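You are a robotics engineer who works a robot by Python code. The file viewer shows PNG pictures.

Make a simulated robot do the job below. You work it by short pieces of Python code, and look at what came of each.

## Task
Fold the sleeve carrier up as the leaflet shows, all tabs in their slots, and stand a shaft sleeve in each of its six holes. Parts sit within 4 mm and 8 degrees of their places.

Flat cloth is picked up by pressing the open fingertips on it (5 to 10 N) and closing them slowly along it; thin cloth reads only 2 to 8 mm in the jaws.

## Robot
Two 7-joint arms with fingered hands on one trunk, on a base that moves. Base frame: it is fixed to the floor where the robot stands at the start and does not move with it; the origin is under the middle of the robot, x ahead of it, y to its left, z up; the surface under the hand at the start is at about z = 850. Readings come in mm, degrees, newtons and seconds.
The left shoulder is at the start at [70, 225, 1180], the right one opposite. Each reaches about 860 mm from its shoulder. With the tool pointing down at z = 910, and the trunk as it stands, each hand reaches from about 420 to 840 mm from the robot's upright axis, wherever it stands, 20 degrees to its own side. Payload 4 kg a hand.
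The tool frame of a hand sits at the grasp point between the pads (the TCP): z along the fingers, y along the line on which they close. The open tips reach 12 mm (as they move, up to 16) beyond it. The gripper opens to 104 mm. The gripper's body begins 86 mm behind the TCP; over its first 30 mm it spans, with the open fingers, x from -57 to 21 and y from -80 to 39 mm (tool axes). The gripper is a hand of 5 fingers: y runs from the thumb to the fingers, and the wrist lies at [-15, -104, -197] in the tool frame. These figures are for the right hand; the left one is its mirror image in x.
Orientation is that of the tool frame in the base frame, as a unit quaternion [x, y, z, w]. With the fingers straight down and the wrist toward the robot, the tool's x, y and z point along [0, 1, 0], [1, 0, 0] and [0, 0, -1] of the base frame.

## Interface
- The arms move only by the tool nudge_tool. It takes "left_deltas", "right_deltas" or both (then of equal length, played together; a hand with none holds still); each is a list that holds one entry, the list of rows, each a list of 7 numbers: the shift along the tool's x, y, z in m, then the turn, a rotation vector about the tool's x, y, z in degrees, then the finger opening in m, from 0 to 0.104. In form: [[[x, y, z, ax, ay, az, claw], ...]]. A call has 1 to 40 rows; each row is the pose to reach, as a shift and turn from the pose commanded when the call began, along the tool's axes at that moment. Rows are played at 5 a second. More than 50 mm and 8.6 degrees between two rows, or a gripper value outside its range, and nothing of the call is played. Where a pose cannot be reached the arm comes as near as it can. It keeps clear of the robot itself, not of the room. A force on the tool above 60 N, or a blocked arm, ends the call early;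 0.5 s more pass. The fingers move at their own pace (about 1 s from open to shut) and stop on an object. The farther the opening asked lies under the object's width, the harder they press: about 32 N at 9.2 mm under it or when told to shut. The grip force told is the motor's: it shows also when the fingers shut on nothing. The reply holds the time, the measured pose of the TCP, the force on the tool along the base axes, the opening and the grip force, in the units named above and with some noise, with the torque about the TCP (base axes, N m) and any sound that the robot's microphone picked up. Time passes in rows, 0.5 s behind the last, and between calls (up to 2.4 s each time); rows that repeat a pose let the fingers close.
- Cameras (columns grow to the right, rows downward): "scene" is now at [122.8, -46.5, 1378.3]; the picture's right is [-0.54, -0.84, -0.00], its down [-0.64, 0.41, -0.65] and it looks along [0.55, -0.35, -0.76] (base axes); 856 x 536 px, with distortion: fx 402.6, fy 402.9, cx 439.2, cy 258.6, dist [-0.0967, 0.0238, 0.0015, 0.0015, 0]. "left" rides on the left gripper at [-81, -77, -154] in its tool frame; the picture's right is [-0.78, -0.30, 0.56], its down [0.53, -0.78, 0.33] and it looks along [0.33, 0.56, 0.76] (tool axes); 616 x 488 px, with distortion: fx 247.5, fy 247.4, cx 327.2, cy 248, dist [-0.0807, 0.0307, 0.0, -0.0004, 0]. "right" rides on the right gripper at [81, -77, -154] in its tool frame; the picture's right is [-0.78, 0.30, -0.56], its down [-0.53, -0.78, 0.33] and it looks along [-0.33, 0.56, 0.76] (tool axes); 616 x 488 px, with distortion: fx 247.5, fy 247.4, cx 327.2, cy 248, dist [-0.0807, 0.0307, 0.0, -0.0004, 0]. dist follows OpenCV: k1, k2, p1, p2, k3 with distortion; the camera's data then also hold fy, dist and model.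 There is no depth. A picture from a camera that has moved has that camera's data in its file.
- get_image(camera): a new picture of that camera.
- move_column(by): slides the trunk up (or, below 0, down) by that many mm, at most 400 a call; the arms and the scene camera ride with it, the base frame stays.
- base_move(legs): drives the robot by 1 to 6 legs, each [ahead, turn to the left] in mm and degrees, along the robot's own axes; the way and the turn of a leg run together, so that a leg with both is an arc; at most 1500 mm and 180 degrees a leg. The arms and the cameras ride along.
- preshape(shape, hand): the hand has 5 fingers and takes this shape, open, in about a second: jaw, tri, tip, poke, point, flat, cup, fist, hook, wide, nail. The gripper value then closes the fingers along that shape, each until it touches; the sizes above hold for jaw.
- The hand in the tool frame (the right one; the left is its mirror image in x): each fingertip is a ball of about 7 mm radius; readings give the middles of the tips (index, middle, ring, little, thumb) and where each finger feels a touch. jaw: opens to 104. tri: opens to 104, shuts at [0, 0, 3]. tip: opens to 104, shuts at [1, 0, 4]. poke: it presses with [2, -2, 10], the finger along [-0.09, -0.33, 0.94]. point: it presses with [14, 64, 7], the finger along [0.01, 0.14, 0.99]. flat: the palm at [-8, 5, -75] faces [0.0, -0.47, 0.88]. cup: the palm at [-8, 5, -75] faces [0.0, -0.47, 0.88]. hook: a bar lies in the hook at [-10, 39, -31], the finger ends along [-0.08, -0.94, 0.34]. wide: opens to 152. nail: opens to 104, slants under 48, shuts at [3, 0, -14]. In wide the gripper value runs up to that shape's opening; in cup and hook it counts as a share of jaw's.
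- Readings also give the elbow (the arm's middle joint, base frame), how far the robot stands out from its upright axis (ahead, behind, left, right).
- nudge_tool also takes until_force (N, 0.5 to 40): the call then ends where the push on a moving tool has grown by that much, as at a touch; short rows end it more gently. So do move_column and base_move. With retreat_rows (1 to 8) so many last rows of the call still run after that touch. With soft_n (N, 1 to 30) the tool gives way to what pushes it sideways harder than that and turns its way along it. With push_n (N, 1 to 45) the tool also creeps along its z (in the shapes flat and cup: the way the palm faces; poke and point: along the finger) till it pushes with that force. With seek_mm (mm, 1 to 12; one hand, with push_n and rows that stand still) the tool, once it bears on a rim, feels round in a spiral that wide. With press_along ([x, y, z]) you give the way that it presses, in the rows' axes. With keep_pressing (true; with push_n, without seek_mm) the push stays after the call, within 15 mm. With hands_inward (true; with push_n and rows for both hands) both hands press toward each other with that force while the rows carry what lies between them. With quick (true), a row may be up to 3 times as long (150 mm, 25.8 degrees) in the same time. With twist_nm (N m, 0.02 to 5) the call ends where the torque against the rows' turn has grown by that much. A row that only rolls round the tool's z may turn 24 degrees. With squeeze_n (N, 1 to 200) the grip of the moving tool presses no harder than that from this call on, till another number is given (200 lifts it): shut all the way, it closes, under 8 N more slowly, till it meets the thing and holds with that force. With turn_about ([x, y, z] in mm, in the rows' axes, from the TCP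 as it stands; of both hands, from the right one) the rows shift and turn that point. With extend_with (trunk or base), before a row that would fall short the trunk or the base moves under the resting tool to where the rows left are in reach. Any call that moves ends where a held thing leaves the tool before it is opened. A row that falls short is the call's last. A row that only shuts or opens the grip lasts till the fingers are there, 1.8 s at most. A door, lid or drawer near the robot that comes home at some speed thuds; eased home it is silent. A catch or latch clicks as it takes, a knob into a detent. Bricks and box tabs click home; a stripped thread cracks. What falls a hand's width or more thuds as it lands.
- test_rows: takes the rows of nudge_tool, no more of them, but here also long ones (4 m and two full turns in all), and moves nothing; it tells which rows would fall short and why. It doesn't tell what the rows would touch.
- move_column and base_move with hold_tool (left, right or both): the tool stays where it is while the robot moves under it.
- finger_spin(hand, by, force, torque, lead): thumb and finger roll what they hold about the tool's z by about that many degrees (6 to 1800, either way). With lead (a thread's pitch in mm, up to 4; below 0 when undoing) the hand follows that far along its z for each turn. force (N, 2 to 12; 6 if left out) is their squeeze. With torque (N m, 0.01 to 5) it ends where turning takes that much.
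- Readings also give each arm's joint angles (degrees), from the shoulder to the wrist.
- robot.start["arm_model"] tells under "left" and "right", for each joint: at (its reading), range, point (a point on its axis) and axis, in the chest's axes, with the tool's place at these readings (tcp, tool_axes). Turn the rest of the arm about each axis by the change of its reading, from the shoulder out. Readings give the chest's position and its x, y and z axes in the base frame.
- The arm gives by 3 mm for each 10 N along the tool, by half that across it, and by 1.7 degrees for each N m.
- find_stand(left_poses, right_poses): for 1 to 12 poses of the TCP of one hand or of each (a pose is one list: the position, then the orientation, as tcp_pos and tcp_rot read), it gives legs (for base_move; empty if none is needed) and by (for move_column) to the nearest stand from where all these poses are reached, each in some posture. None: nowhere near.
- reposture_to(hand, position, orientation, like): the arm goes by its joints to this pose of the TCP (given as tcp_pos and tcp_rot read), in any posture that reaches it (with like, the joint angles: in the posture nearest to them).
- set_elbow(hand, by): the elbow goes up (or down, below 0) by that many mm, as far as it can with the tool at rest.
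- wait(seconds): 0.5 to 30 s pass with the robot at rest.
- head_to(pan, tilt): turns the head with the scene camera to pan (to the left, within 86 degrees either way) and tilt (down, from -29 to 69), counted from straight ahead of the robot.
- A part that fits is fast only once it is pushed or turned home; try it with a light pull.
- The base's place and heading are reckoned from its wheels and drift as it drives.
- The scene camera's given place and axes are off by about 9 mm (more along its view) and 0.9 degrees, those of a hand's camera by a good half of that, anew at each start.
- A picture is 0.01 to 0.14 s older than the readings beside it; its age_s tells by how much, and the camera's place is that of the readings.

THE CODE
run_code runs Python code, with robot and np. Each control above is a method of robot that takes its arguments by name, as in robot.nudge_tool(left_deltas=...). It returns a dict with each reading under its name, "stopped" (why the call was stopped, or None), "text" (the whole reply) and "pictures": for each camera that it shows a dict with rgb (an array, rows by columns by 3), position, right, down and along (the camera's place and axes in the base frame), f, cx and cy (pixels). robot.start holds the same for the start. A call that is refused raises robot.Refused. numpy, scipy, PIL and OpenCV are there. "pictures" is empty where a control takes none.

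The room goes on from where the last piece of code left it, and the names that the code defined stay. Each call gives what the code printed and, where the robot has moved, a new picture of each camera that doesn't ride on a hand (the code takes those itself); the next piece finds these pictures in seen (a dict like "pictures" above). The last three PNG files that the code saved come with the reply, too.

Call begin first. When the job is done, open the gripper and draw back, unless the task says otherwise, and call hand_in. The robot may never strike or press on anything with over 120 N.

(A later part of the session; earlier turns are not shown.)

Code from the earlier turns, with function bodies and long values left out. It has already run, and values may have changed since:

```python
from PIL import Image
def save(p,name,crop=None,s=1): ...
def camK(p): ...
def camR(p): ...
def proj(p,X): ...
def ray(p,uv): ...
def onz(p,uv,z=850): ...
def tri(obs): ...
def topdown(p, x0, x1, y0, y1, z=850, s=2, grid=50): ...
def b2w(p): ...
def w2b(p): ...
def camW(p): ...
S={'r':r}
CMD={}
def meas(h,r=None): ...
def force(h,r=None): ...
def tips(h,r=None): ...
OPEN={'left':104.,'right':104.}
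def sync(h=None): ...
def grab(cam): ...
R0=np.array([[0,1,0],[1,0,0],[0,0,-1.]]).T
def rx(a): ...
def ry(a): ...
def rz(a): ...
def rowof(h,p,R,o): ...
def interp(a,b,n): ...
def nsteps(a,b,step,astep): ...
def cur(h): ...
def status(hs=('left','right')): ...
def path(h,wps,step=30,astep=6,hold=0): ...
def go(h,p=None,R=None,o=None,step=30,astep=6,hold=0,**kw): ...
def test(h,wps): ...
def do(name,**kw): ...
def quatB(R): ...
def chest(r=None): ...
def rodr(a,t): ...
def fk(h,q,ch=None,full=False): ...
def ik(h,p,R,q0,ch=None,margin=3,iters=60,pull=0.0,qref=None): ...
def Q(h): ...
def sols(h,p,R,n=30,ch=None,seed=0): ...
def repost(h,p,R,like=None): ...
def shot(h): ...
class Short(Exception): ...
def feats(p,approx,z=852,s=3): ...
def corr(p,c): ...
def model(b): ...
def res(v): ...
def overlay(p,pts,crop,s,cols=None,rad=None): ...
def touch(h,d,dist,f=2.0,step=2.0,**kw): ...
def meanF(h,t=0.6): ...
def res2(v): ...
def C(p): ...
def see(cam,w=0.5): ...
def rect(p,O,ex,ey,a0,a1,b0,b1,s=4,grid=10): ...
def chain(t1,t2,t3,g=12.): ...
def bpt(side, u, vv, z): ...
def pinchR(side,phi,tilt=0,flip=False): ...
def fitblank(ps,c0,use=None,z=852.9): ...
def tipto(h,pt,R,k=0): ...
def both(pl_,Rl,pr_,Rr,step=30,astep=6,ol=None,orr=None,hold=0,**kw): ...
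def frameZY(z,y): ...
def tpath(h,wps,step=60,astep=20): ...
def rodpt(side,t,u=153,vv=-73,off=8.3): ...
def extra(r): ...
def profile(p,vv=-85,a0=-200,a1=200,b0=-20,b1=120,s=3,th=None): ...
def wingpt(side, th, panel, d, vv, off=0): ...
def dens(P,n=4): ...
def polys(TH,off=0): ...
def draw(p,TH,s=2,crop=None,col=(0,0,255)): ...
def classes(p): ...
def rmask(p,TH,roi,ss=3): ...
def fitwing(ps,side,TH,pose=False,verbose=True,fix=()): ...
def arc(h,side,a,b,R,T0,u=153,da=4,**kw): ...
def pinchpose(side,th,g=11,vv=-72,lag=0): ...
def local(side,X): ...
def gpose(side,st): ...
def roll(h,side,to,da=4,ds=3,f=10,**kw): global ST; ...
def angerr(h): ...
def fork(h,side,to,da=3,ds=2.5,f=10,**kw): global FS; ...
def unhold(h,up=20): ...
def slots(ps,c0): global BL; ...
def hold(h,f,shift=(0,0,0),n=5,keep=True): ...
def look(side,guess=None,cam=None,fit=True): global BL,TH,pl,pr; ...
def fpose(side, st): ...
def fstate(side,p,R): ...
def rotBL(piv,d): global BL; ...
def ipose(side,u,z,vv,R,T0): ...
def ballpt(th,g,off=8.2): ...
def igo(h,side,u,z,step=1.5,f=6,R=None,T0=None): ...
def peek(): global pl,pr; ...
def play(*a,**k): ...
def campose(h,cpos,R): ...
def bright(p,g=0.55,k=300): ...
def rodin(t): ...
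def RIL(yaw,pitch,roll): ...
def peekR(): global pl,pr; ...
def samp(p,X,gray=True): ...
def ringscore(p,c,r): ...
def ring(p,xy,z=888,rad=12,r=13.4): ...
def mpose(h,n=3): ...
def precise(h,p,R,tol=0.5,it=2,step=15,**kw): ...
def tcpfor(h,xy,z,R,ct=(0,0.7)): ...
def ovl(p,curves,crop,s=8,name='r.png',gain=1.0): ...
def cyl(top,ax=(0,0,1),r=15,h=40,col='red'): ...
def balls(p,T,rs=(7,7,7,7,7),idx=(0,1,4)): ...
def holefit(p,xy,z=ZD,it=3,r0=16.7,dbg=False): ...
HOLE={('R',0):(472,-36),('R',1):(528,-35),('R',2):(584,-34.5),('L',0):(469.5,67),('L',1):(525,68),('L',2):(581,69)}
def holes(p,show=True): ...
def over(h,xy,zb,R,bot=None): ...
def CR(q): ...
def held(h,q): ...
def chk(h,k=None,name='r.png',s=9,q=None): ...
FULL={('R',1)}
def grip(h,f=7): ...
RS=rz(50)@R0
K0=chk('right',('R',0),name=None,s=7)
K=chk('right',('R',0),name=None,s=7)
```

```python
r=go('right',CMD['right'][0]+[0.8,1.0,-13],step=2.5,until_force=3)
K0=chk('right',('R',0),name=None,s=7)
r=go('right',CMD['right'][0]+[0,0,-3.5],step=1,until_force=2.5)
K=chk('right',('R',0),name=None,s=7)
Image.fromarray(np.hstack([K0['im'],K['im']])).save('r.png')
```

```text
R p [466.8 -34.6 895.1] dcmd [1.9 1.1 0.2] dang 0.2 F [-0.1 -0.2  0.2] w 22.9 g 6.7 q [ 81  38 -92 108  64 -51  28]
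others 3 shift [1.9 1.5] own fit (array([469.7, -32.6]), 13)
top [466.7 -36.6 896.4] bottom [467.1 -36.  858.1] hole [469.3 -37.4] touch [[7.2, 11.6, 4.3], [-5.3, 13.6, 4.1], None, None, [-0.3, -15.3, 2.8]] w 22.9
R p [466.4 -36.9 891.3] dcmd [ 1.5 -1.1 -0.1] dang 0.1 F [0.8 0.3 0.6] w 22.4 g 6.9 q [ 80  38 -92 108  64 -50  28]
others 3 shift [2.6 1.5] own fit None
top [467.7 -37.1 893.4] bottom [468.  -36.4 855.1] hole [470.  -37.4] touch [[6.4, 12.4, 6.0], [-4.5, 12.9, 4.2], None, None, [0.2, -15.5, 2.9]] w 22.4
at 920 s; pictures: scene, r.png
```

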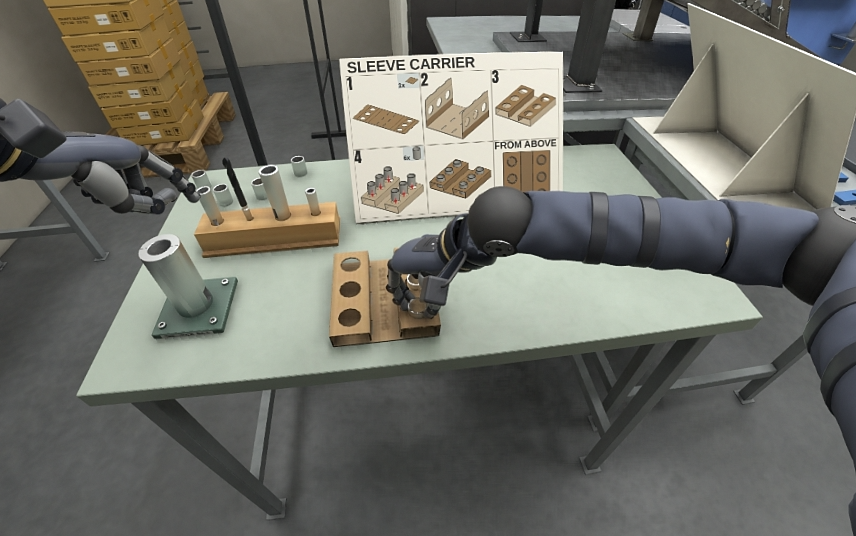

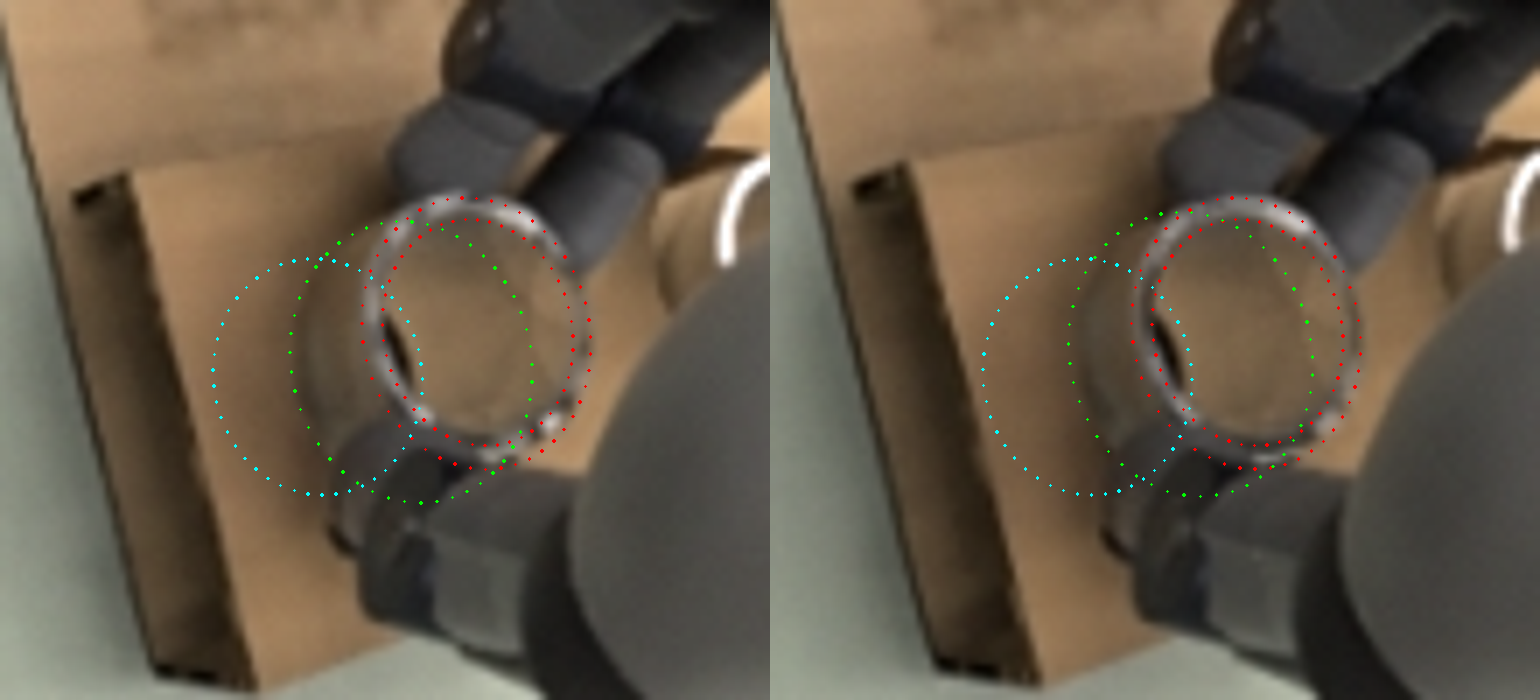

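```python
r=go('right',CMD['right'][0]+[0.3,-0.2,-1.2],step=0.6,until_force=2.5)
go('right',o=36,hold=4)
go('right',CMD['right'][0]+[0,0,45],step=6)
FULL.add(('R',0))
def survey(h,zt=891,show=True):
    q=see(h); H=holes(q,show=False); H={k:v_ for k,v_ in H.items() if k not in FULL and v_[2]>=50}
    # rigid fit of the hole pattern
    A_=np.array([HOLE[k] for k in H]); B_=np.array([H[k][0][:2] for k in H])
    if len(H)>=2:
        a=(A_-A_.mean(0))@[1,1j]; b=(B_-B_.mean(0))@[1,1j]; w=(b*a.conj()).sum()/(np.abs(a)**2).sum()
    else: w=1
    out={}
    for k in FULL:
        z_=((np.array(HOLE[k])-A_.mean(0))@[1,1j])*w; hc=B_.mean(0)+[z_.real,z_.imag]
        c_,r_,s_=ring(q,hc,z=zt,rad=4.5); out[k]=c_[:2]-hc
        if show: print(k,'off',np.round(c_[:2]-hc,1),'r',round(r_,1),'score',round(s_),'cam rel',np.round(q['position'][:2]-hc))
    if show: print('n',len(H),'scale',round(abs(w),3),'rot',round(np.degrees(np.angle(w)),2),'shift',np.round(B_.mean(0)-A_.mean(0),1))
    return q,out
go('right',[610,-60,960],RS,step=20)
q_,o_=survey('right'); save(q_,'r.png',crop=(20,150,380,420),s=3)
go('right',[560,-110,960],RS,step=20)
q_,o_=survey('right')
```

```text
>> stopped in row 3 (right hand): the force on the tool changed by as much as was asked; the commanded pose now lies on the row's line, as far along as the tool got
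STOPPED stopped in row 3 (right hand): the force on the tool changed by as much as was asked; the commanded pose now lies on the row's line, as far along as the tool got
R p [466.3 -36.5 891. ] dcmd [0. 0. 0.] dang 0.0 F [-0.7  0.7  0.8] w 23.5 g 6.9 q [ 80  38 -92 108  64 -50  28]
R p [466.3 -36.4 891.4] dcmd [0.1 0.1 0.4] dang 0.0 F [-0.1 -0.5  0.8] w 34.2 g 0.1 q [ 80  38 -92 108  64 -50  28]
R p [465.5 -35.1 936.5] dcmd [-0.7  1.4  0.5] dang 0.0 F [ 0.1  0.  -0.6] w 34.5 g 0.1 q [ 84  38 -89 109  69 -55  26]
R p [612.1 -60.1 960.7] dcmd [ 2.1 -0.1  0.7] dang 0.2 F [ 0.6  0.2 -0.1] w 34.5 g 0.0 q [ 86  27 -84  73  88 -55  -5]
('R', 0) off [0.2 2. ] r 13.9 score 135 cam rel [ 33. -27.]
('R', 1) off [-0.9 -1.8] r 13.7 score 135 cam rel [-23. -28.]
n 4 scale 0.999 rot -0.18 shift [1.4 0.2]
R p [ 559.8 -110.2  960.2] dcmd [-0.2 -0.2  0.2] dang 0.2 F [ 0.5 -0.6 -0.3] w 34.5 g 0.1 q [ 84  40 -85  90  86 -54  -1]
('R', 0) off [0.1 2.2] r 13.5 score 135 cam rel [-19. -78.]
('R', 1) off [-1.4 -2. ] r 13.8 score 132 cam rel [-74. -79.]
n 4 scale 0.994 rot -0.07 shift [2.1 0.9]
at 930 s; pictures: scene, r.png
```

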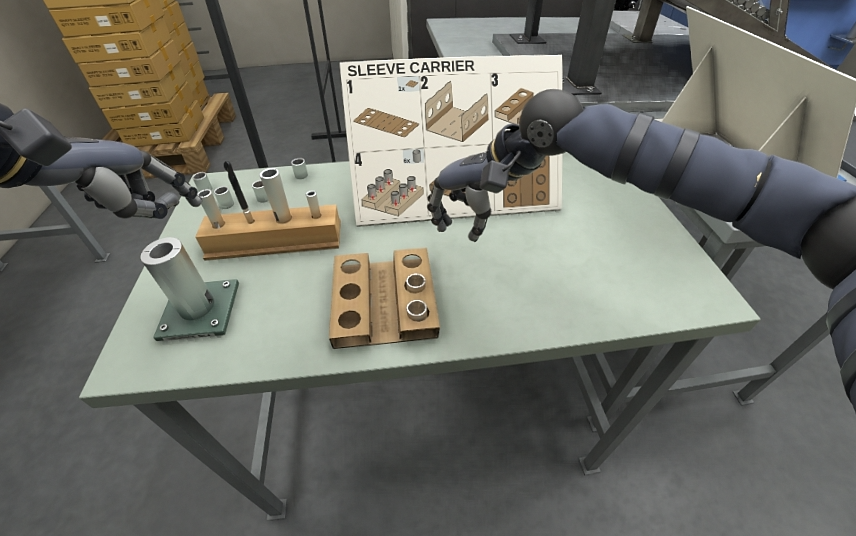

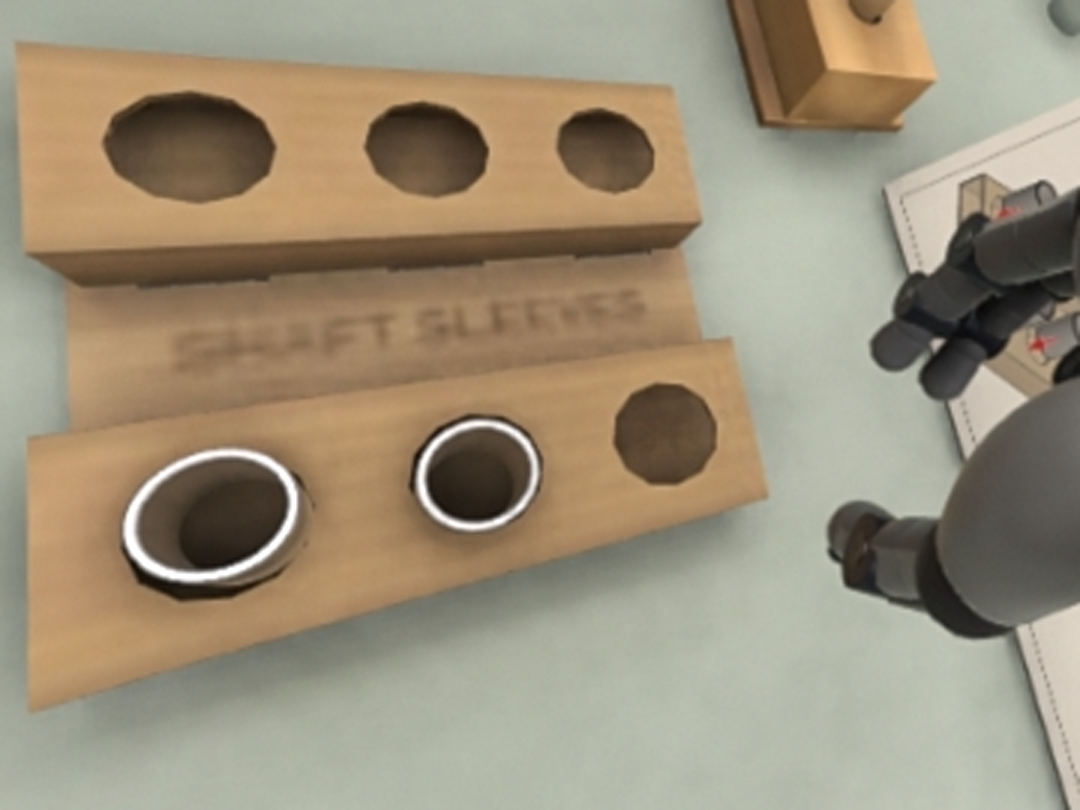

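```python
def align(h,k,want,use='top',dz=0,quiet=False):
    q=see(h); tp,b=held(h,q)
    H=holes(q,show=False); H={kk:v_ for kk,v_ in H.items() if kk!=k and kk not in FULL and v_[2]>=45}
    d=np.median([H[kk][0][:2]-np.array(HOLE[kk]) for kk in H],0)
    e=np.array(HOLE[k])+d+want-(tp if use=='top' else b)[:2]
    print('err',np.round(e,1),'top z',round(tp[2],1),'n',len(H))
    return e,tp,b
go('right',over('right',np.array(HOLE[('R',1)])+[1.5,1.5],880,RS),RS,o=40,step=15)
go('right',CMD['right'][0]+[0,0,-14],step=5)
e,tp,b=align('right',('R',1),np.array([-0.5,0.6]))
go('right',CMD['right'][0]+[e[0],e[1],894.3-tp[2]],step=3,until_force=3)
e,tp,b=align('right',('R',1),np.array([-0.5,0.6]))
K=chk('right',('R',1))
```

```text
R p [523.2 -35.  916.3] dcmd [-0.7  1.1 -0.4] dang 0.1 F [ 0.1 -0.1  0.5] w 36.5 g 0.0 q [ 81  33 -88  95  73 -52  15]
R p [524.5 -36.2 903.3] dcmd [ 0.6 -0.1  0.6] dang 0.2 F [-0.1 -0.   0.7] w 36.7 g 0.1 q [ 80  33 -89  94  72 -50  16]
err [0.3 0.1] top z 904.3 n 3
R p [524.6 -35.7 891.7] dcmd [ 0.4  0.3 -1. ] dang 0.2 F [0.4 0.2 0.1] w 36.7 g 0.0 q [ 79  33 -90  94  71 -49  16]
err [0.3 1. ] top z 894.3 n 3
others 3 shift [1.6 3.9] own fit (array([526.8, -36.6]), 23)
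top [523.8 -34.3 894.4] bottom [524.1 -33.6 856.1] hole [524.6 -34. ] touch None w 36.7
at 935 s; pictures: scene, r.png
```

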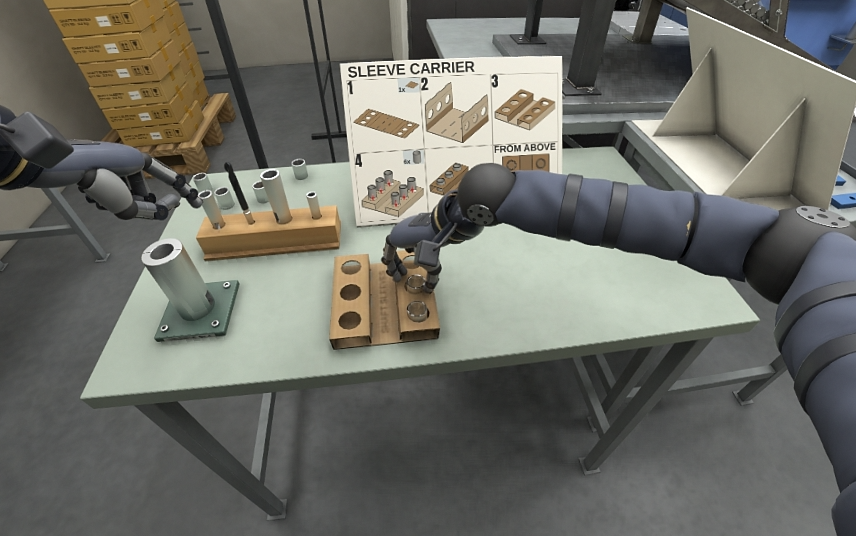

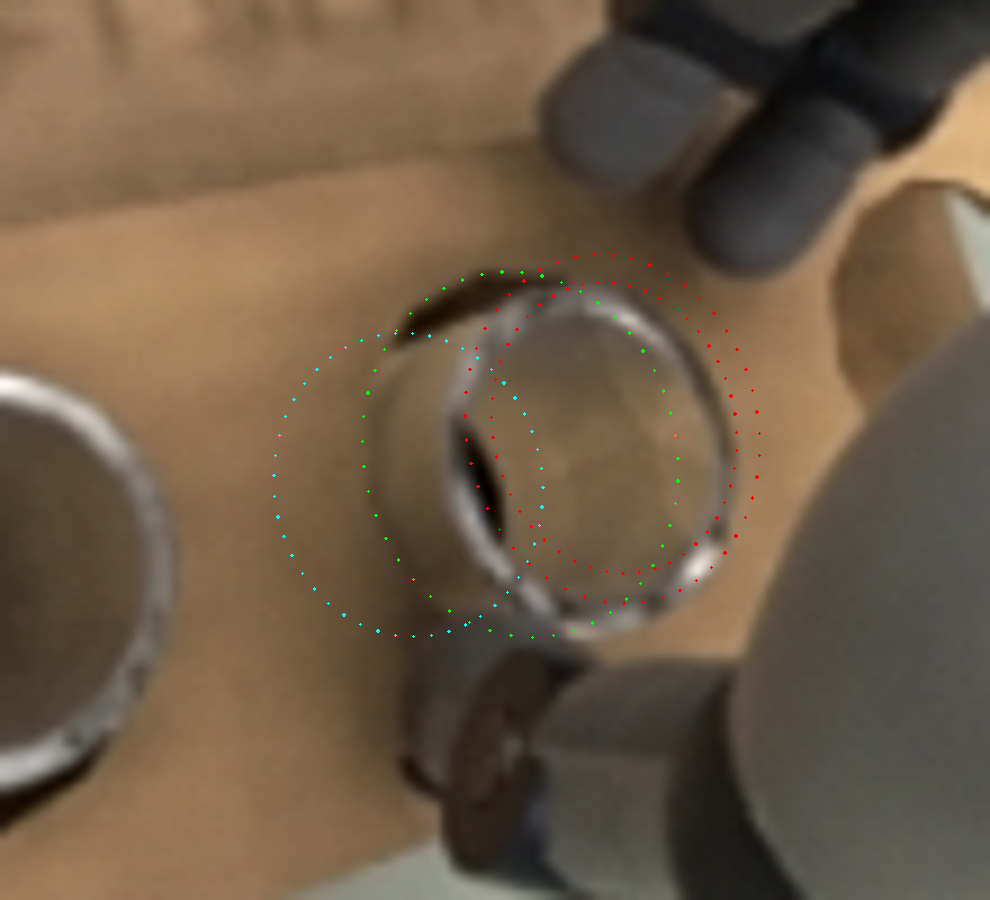

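```python
go('right',CMD['right'][0]+[0,1.0,-0.3],hold=1,quiet=True)
go('right',o=0,hold=7,squeeze_n=4)
K=chk('right',('R',1),name='r0.png')
go('right',o=38,hold=4)
go('right',CMD['right'][0]+[0,0,45],step=6)
go('right',[610,-60,960],RS,step=20)
q_,o_=survey('right'); save(q_,'r.png',crop=(20,150,380,420),s=3)
```

```text
R p [525.  -34.2 892.7] dcmd [0.8 0.8 0.3] dang 0.2 F [-0.2  0.3  0.8] w 21.7 g 3.6 q [ 79  33 -90  94  71 -49  16]
others 3 shift [3.2 3.5] own fit None
top [525.9 -35.2 894.6] bottom [526.2 -34.5 856.3] hole [526.2 -34.4] touch [[7.7, 12.6, 3.9], [-6.1, 14.2, 4.6], None, None, [-0.2, -14.7, 2.9]] w 21.7
R p [525.  -34.1 892.8] dcmd [0.7 0.9 0.4] dang 0.2 F [-1.4 -0.   0. ] w 37.0 g 0.2 q [ 79  33 -90  94  71 -49  16]
R p [523.3 -34.2 938. ] dcmd [-0.9  0.8  0.6] dang 0.2 F [-0.7  0.   0. ] w 37.0 g 0.1 q [ 82  33 -87  96  74 -54  15]
R p [611.5 -59.4 960.1] dcmd [1.5 0.6 0.1] dang 0.1 F [-0.7 -0.3 -0.8] w 37.0 g 0.0 q [ 85  27 -85  72  88 -55  -5]
('R', 0) off [0.5 2. ] r 13.9 score 135 cam rel [ 32. -27.]
('R', 1) off [1.  1.5] r 13.9 score 134 cam rel [-24. -29.]
n 4 scale 1.003 rot 0.55 shift [2.3 2. ]
at 944 s; pictures: scene, r0.png, r.png
```

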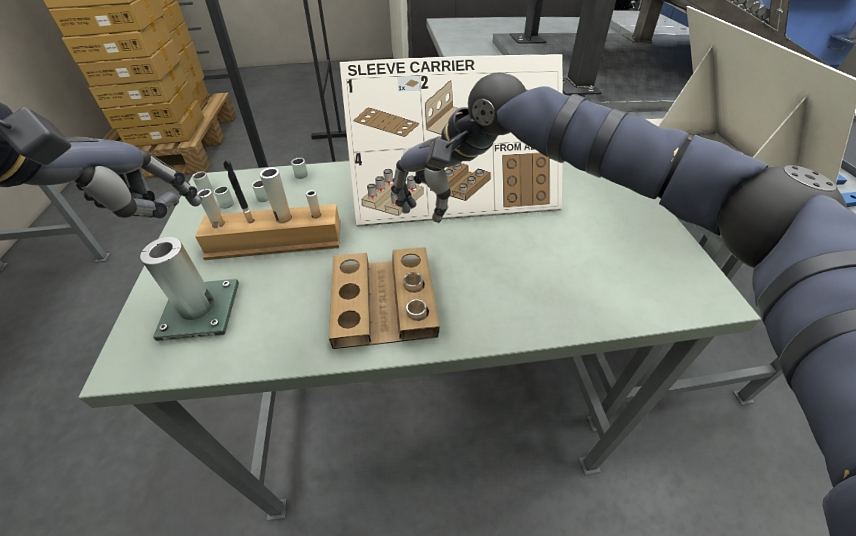

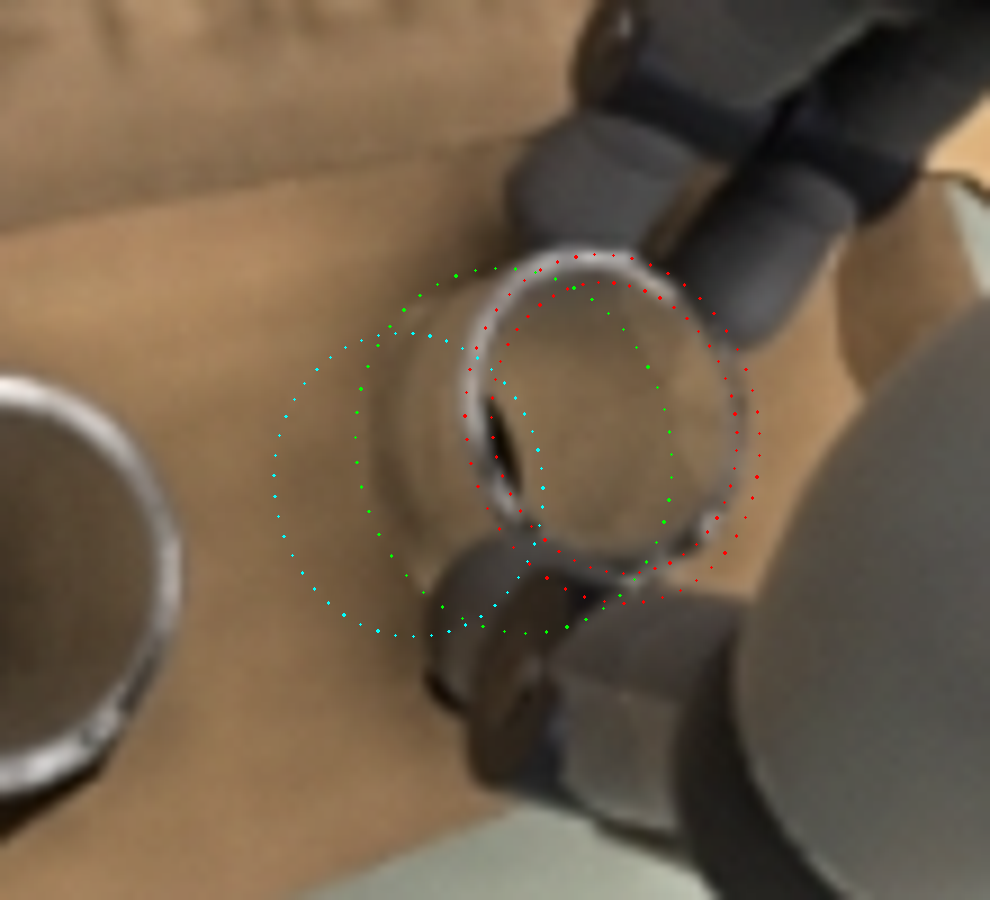

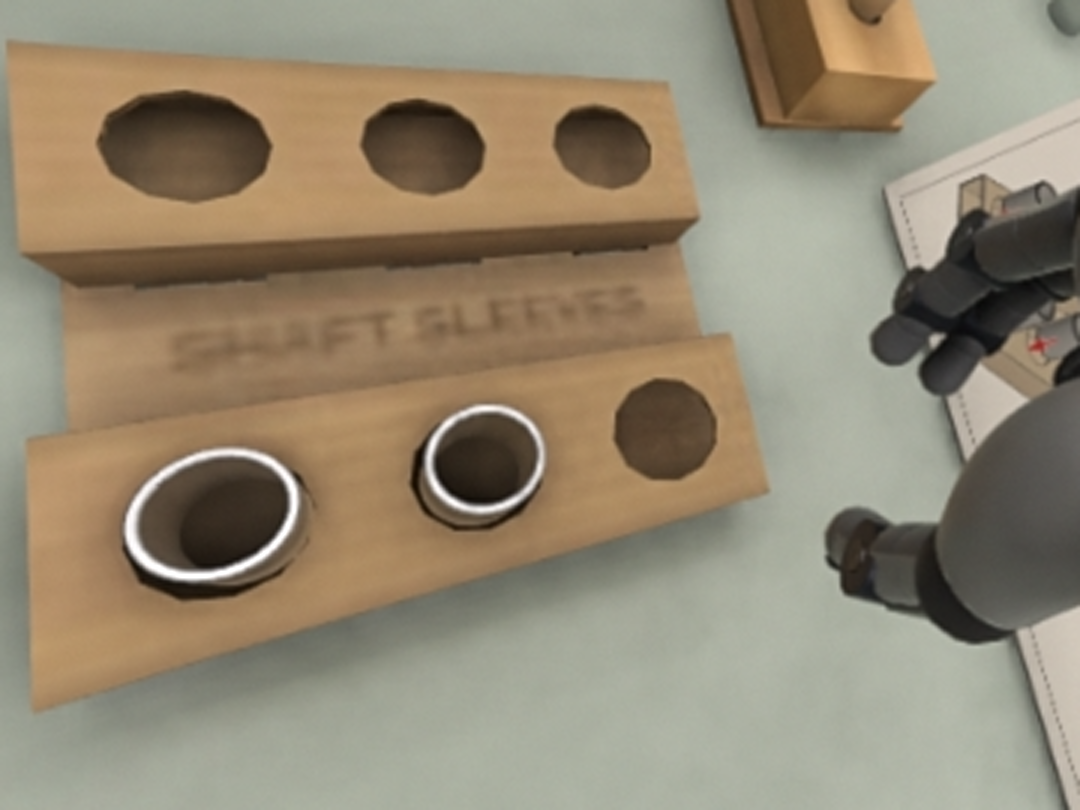

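```python
q_=see('right'); H=holes(q_,show=False)
for k in (('R',2),('L',0),('L',1),('L',2)): print(k,H[k])
wp=[(np.array([560,-120,1020.]),rz(40)@R0),(np.array([420,-290,1070.]),rz(20)@ry(-10)@R0)]
print(tpath('right',wp))
play(right=path('right',wp))
do('preshape',shape='tri',hand='left'); OPEN['left']=104
sync(); go('left',o=48,hold=3)
print(S['r']['left_fingertips'],S['r']['stands out'],S['r']['left_elbow'],S['r']['right_elbow'])
do('head_to',pan=55,tilt=45)
save(see('scene'),'sc.png')
do('head_to',pan=10,tilt=42)
```

```text
('R', 2) (array([581.66, -34.63, 877.7 ]), np.float64(16.923544168578765), 72)
('L', 0) (array([467.48,  66.35, 877.7 ]), np.float64(16.799510710511786), 72)
('L', 1) (array([523.01,  67.77, 877.7 ]), np.float64(16.779588664229784), 72)
('L', 2) (array([578.65,  69.27, 877.7 ]), np.float64(16.787872963892465), 72)
every row is in reach
R p [ 421.  -286.8 1072. ] dcmd [1.  3.2 2. ] dang 0.3 F [-0.  -0.4  0.4] w 37.0 g 0.1 q [ 94  85 -78 130  78 -60  30]
L p [ 453.   260.3 1080.9] dcmd [-3.1  1.4  0.7] dang 0.0 F [-0.3  0.3 -0.9] w 47.8 g 0.0 q [ 90  68 -69 117  81 -76  30]
[[-8.1, 30.6, 4.0], [8.8, 31.1, 3.1], [24.7, -7.2, -55.3], [36.9, -8.0, -62.3], [0.6, -30.6, 2.8]] [572.0, 270.0, 598.0, 621.0] [139.1, 263.0, 1180.8] [-192.3, -767.8, 1183.0]
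at 955 s; pictures: scene, sc.png
```

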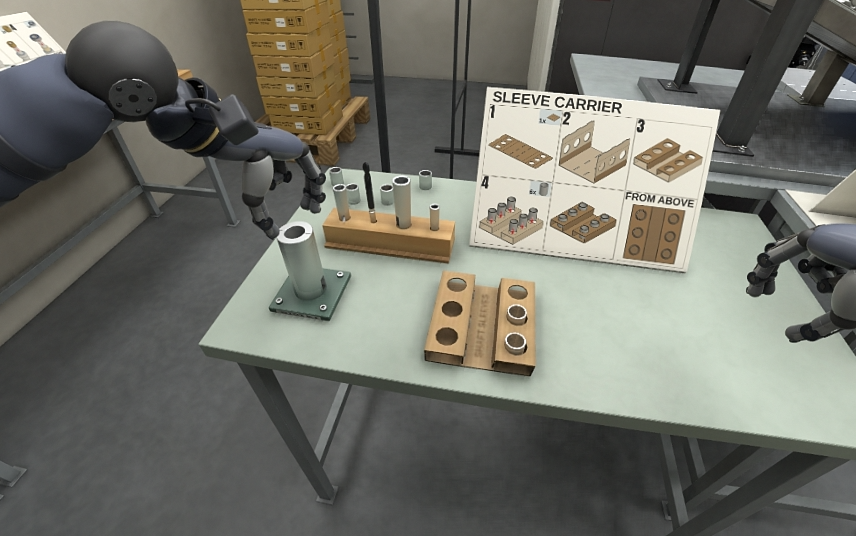

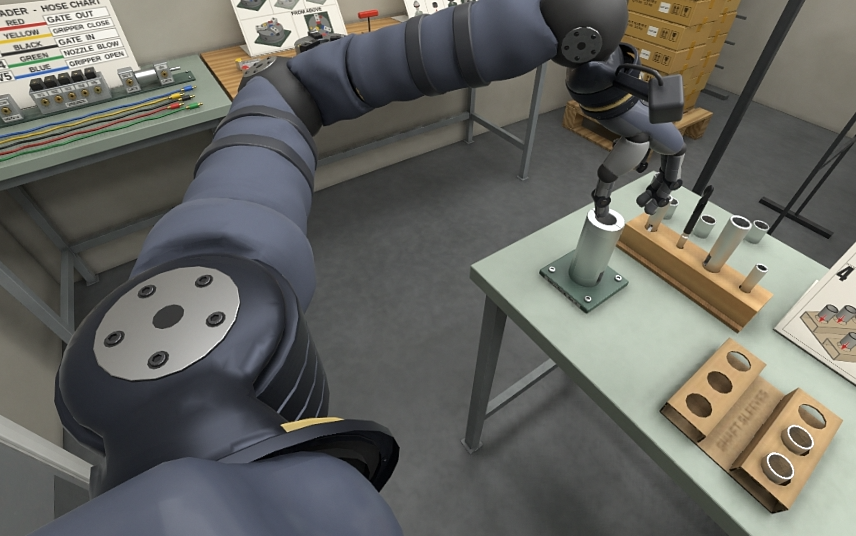

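```python
ps=see('scene'); print(onz(ps,np.array([12,474.]),0), onz(ps,np.array([325,500.]),0))
do('head_to',pan=85,tilt=35)
ps2=see('scene'); save(ps2,'sc.png')
Image.fromarray(topdown(ps2,-900,700,200,1600,z=850,s=0.6,grid=200)).save('td.png')
do('head_to',pan=10,tilt=42)
```

```text
[ 249.53 1492.33    0.  ] [422.6  421.97   0.  ]
at 960 s; pictures: scene, sc.png, td.png
```

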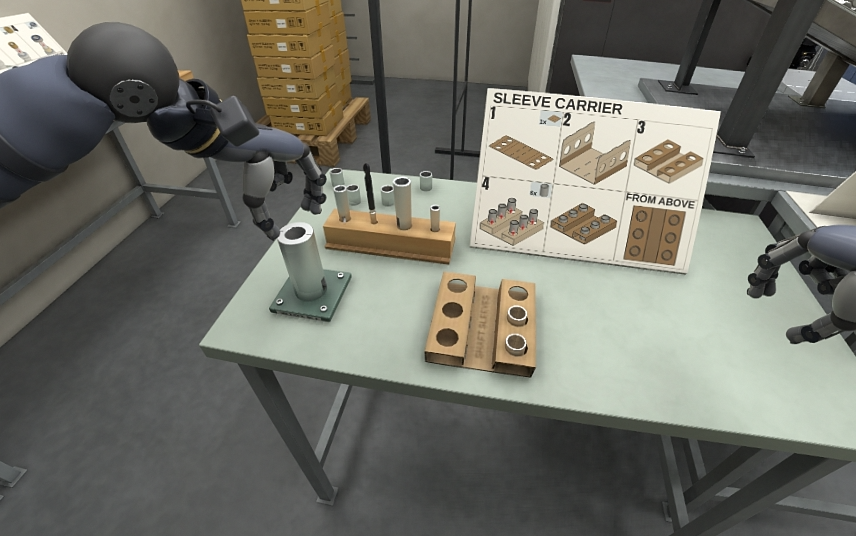

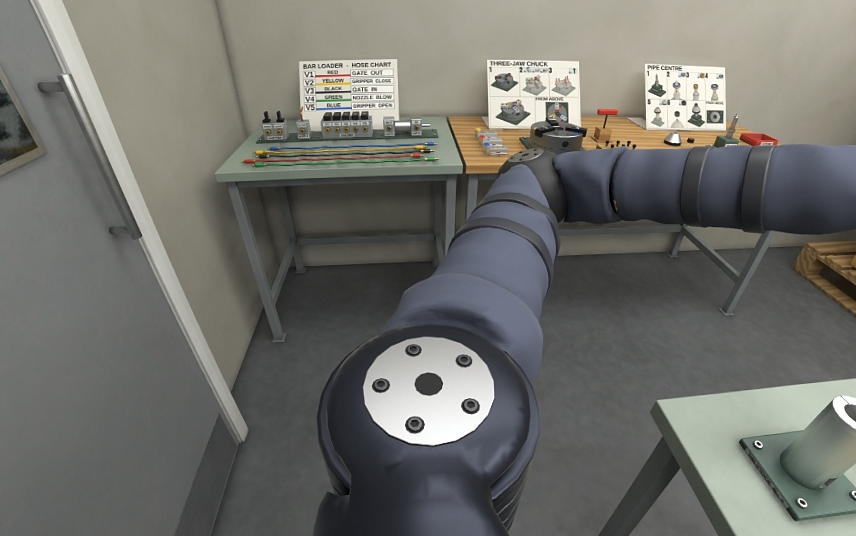

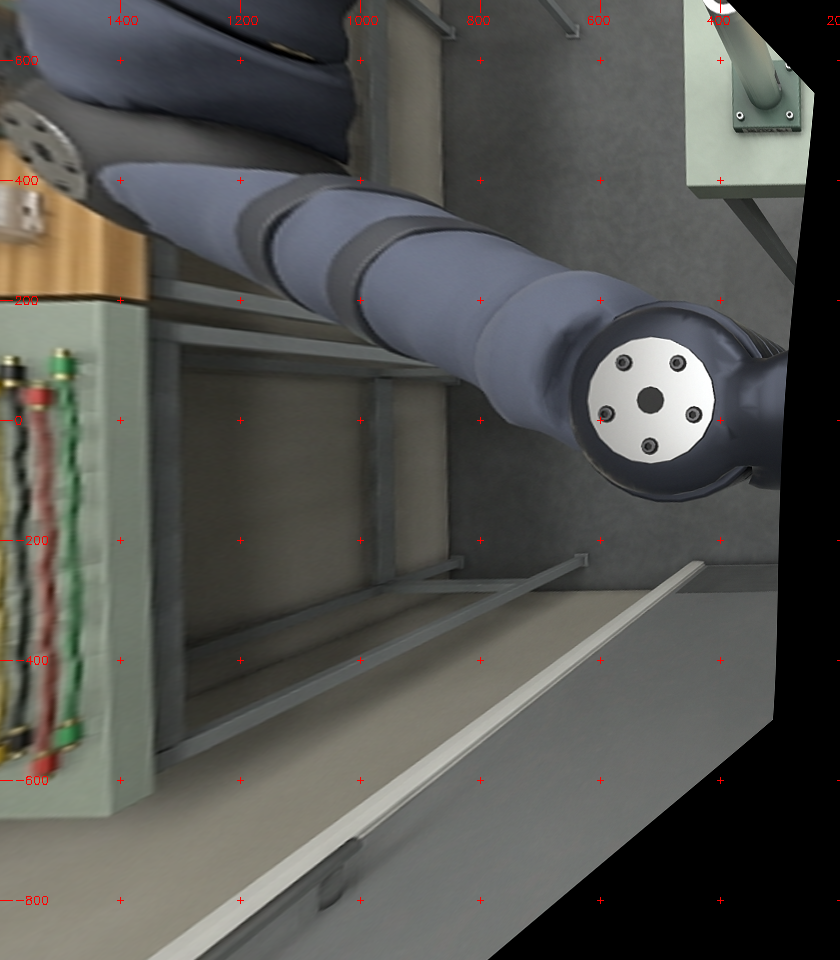

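```python
def where():
    x_=S['r']['robot x, y, heading']; return np.r_[b2w(np.array([x_[0],x_[1],0.]))[:2],x_[2]+13.2]
print(where())
r=do('base_move',legs=[[20,0],[0,40],[200,0],[0,-40]])
sync(); status(); print(where(),r['stopped'])
do('head_to',pan=8,tilt=45)
ps=see('scene'); save(ps,'sc.png',crop=(250,60,560,300),s=4)
Image.fromarray(topdown(ps,760,980,120,480,z=888.5,s=3,grid=20)).save('td.png')
```

```text
[-49.77  -1.09   0.4 ]
L p [ 628.3  388.9 1082.6] dcmd [0. 0. 0.] dang 0.0 F [ 1.3  0.6 -0.6] w 47.8 g 0.0 q [ 90  68 -69 117  81 -76  30]
R p [ 591.6 -160.1 1071.9] dcmd [0. 0. 0.] dang 0.0 F [-0.1  0.6  0.4] w 37.0 g 0.0 q [ 93  85 -78 130  78 -60  30]
[122.71 125.84   0.1 ] None
at 967 s; pictures: scene, sc.png, td.png
```

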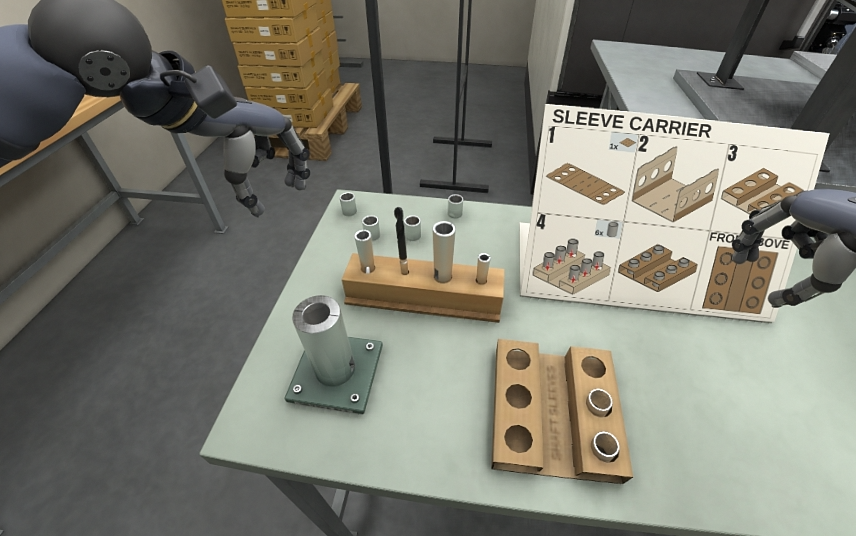

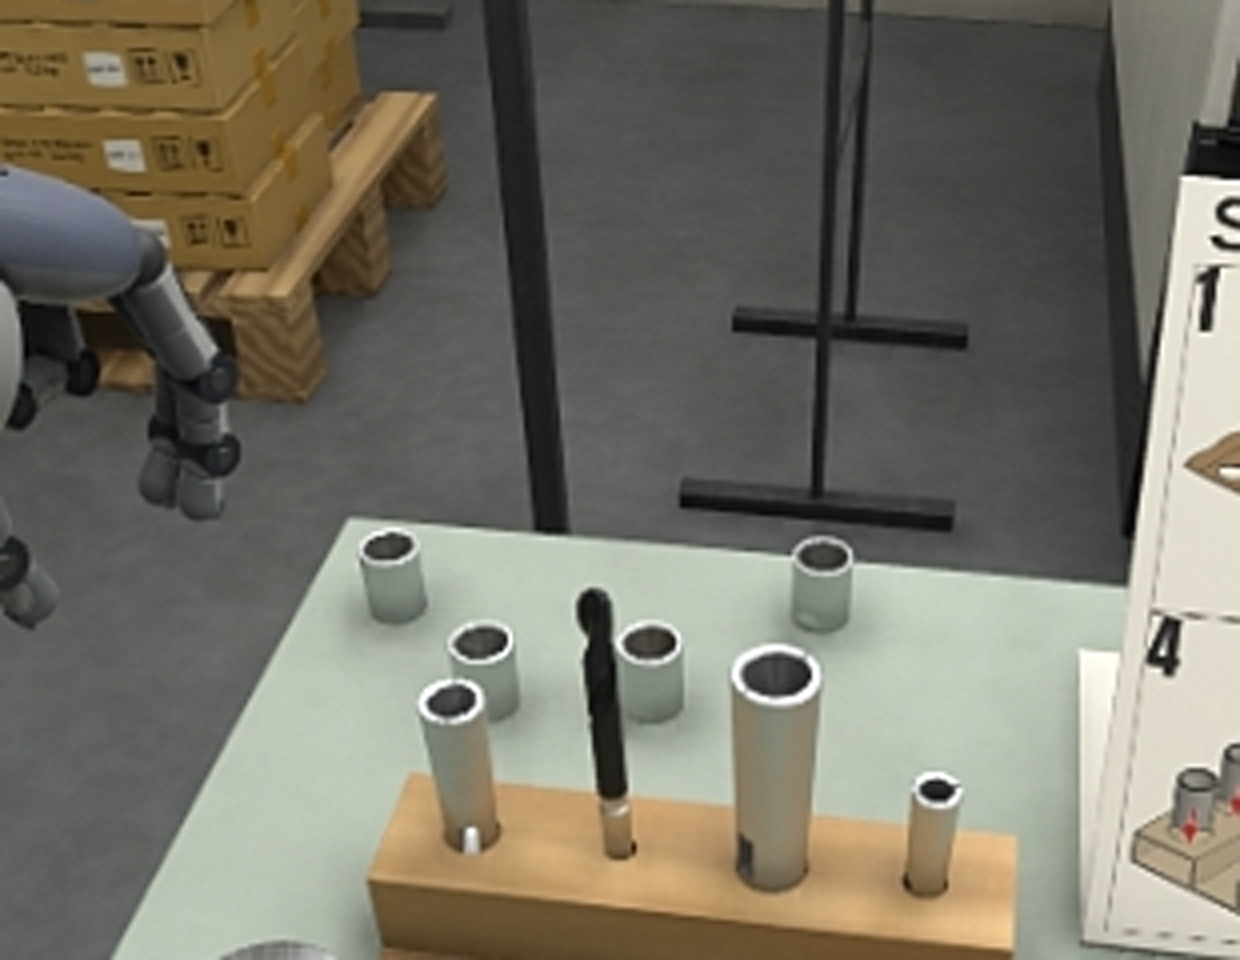

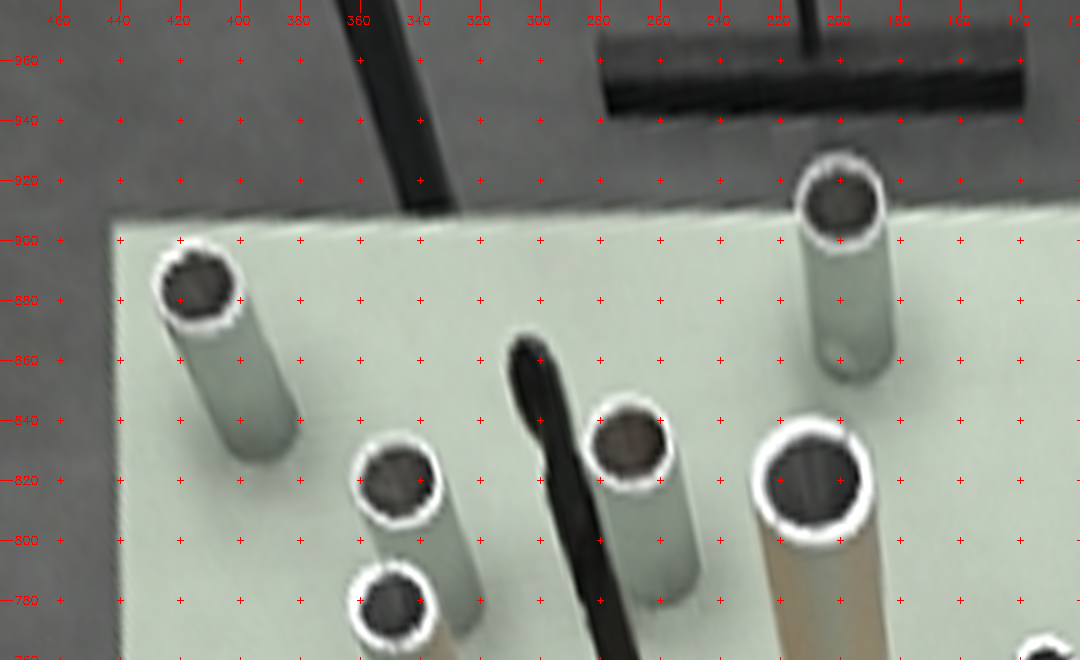

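```python
ql=see('left'); save(ql,'l.png',s=2)
for nm,uv,ub in (('sl1',(363,235),(368,268.5)),('drill',(398.5,208),(405,272.5)),('big',(444,228.5),(443,277)),('small',(484,257.5),(481.5,281))):
    for zb in (905,):
        B_=onz(ps,np.array(ub,float),zb)
        zs=np.arange(900,1080,1.); e=[np.linalg.norm(proj(ps,np.array([[B_[0],B_[1],z]]))[0]-uv) for z in zs]
        print(nm,np.round(B_),zs[np.argmin(e)],round(min(e),1))
print(S['r']['chest position'])
```

```text
sl1 [684. 310. 905.] 975.0 0.5
drill [686. 250. 905.] 1031.0 1.9
big [686. 191. 905.] 1003.0 0.2
small [688. 131. 905.] 956.0 0.5
[13.3, -118.2, 1173.9]
at 968 s; pictures: scene, l.png
```

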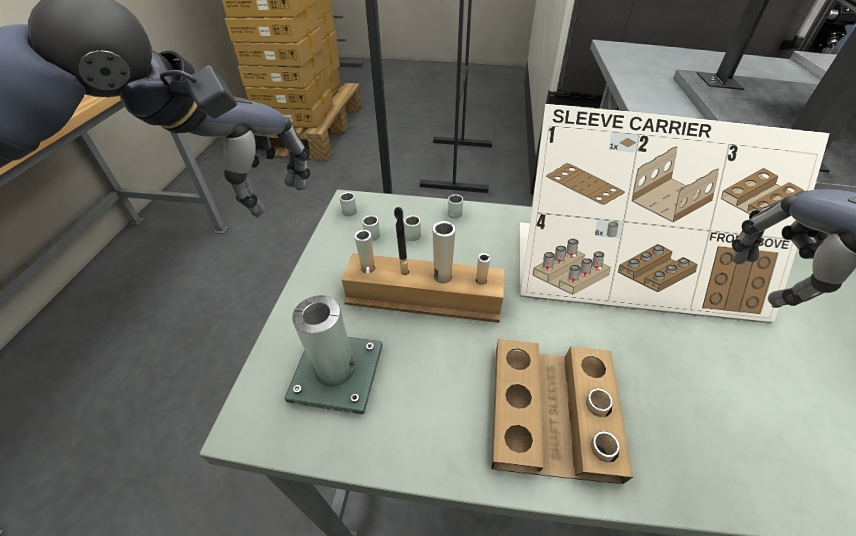

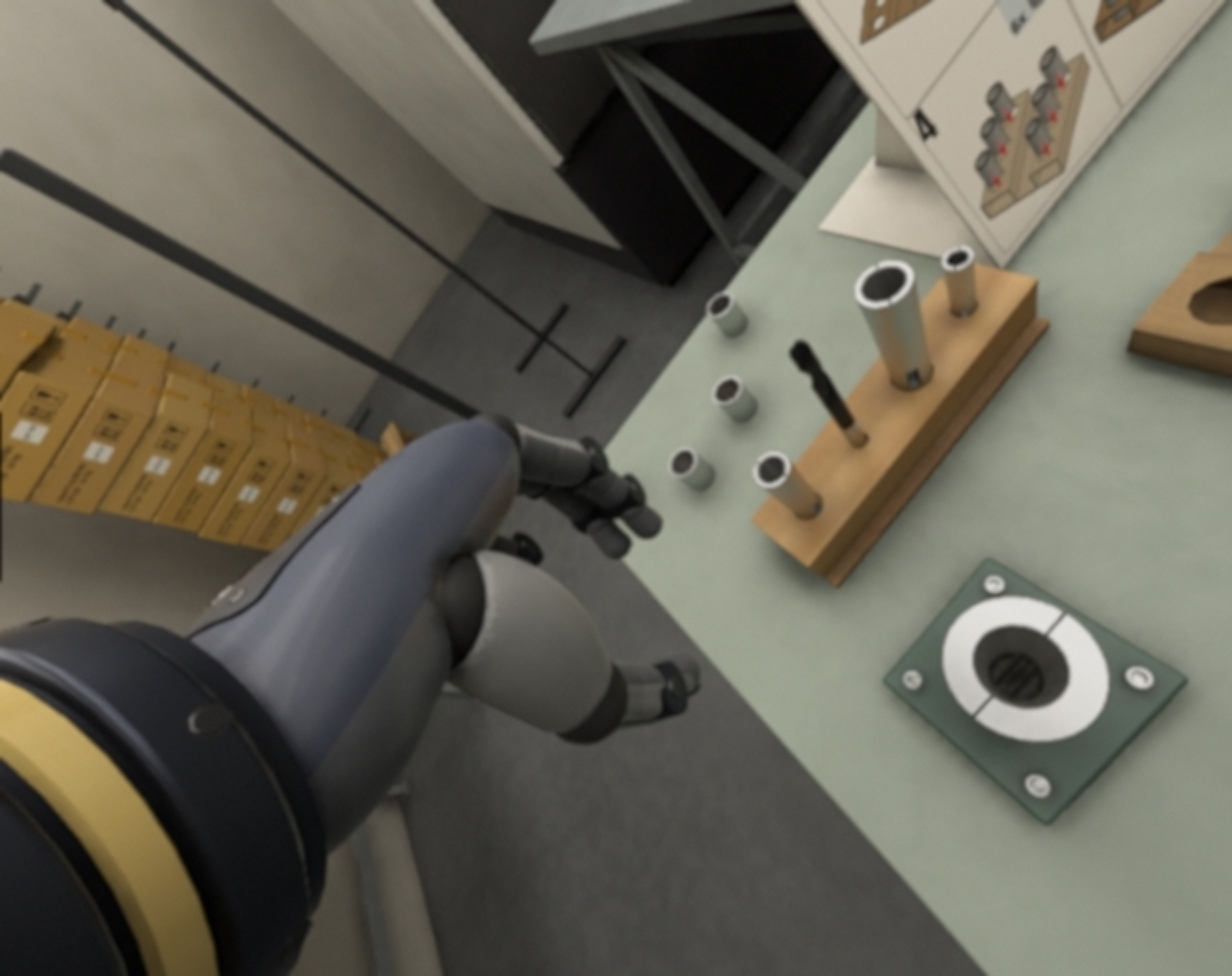

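```python
for nm,uv,ul in (('sl1',(363,235),(772,470)),('drill',(398.5,208),(796,344)),('big',(444,228.5),(885,284)),('small',(484,257.5),(958,259)),('pipe',(317,314),(1025,668))):
    print(nm,tri([(ps,np.array(uv,float)),(ql,np.array(ul)/2.)])[0])
do('head_to',pan=0,tilt=69)
pd=see('scene'); print(pd['position'])
save(see('right'),'r.png',s=1.5)
```

```text
sl1 [689.05 311.49 970.52]
drill [ 692.21  254.97 1025.42]
big [691.56 191.83 997.81]
small [694.07 131.97 948.56]
pipe [528.15 317.14 987.95]
[ 233.15  121.78 1330.03]
at 970 s; pictures: scene, r.png
```

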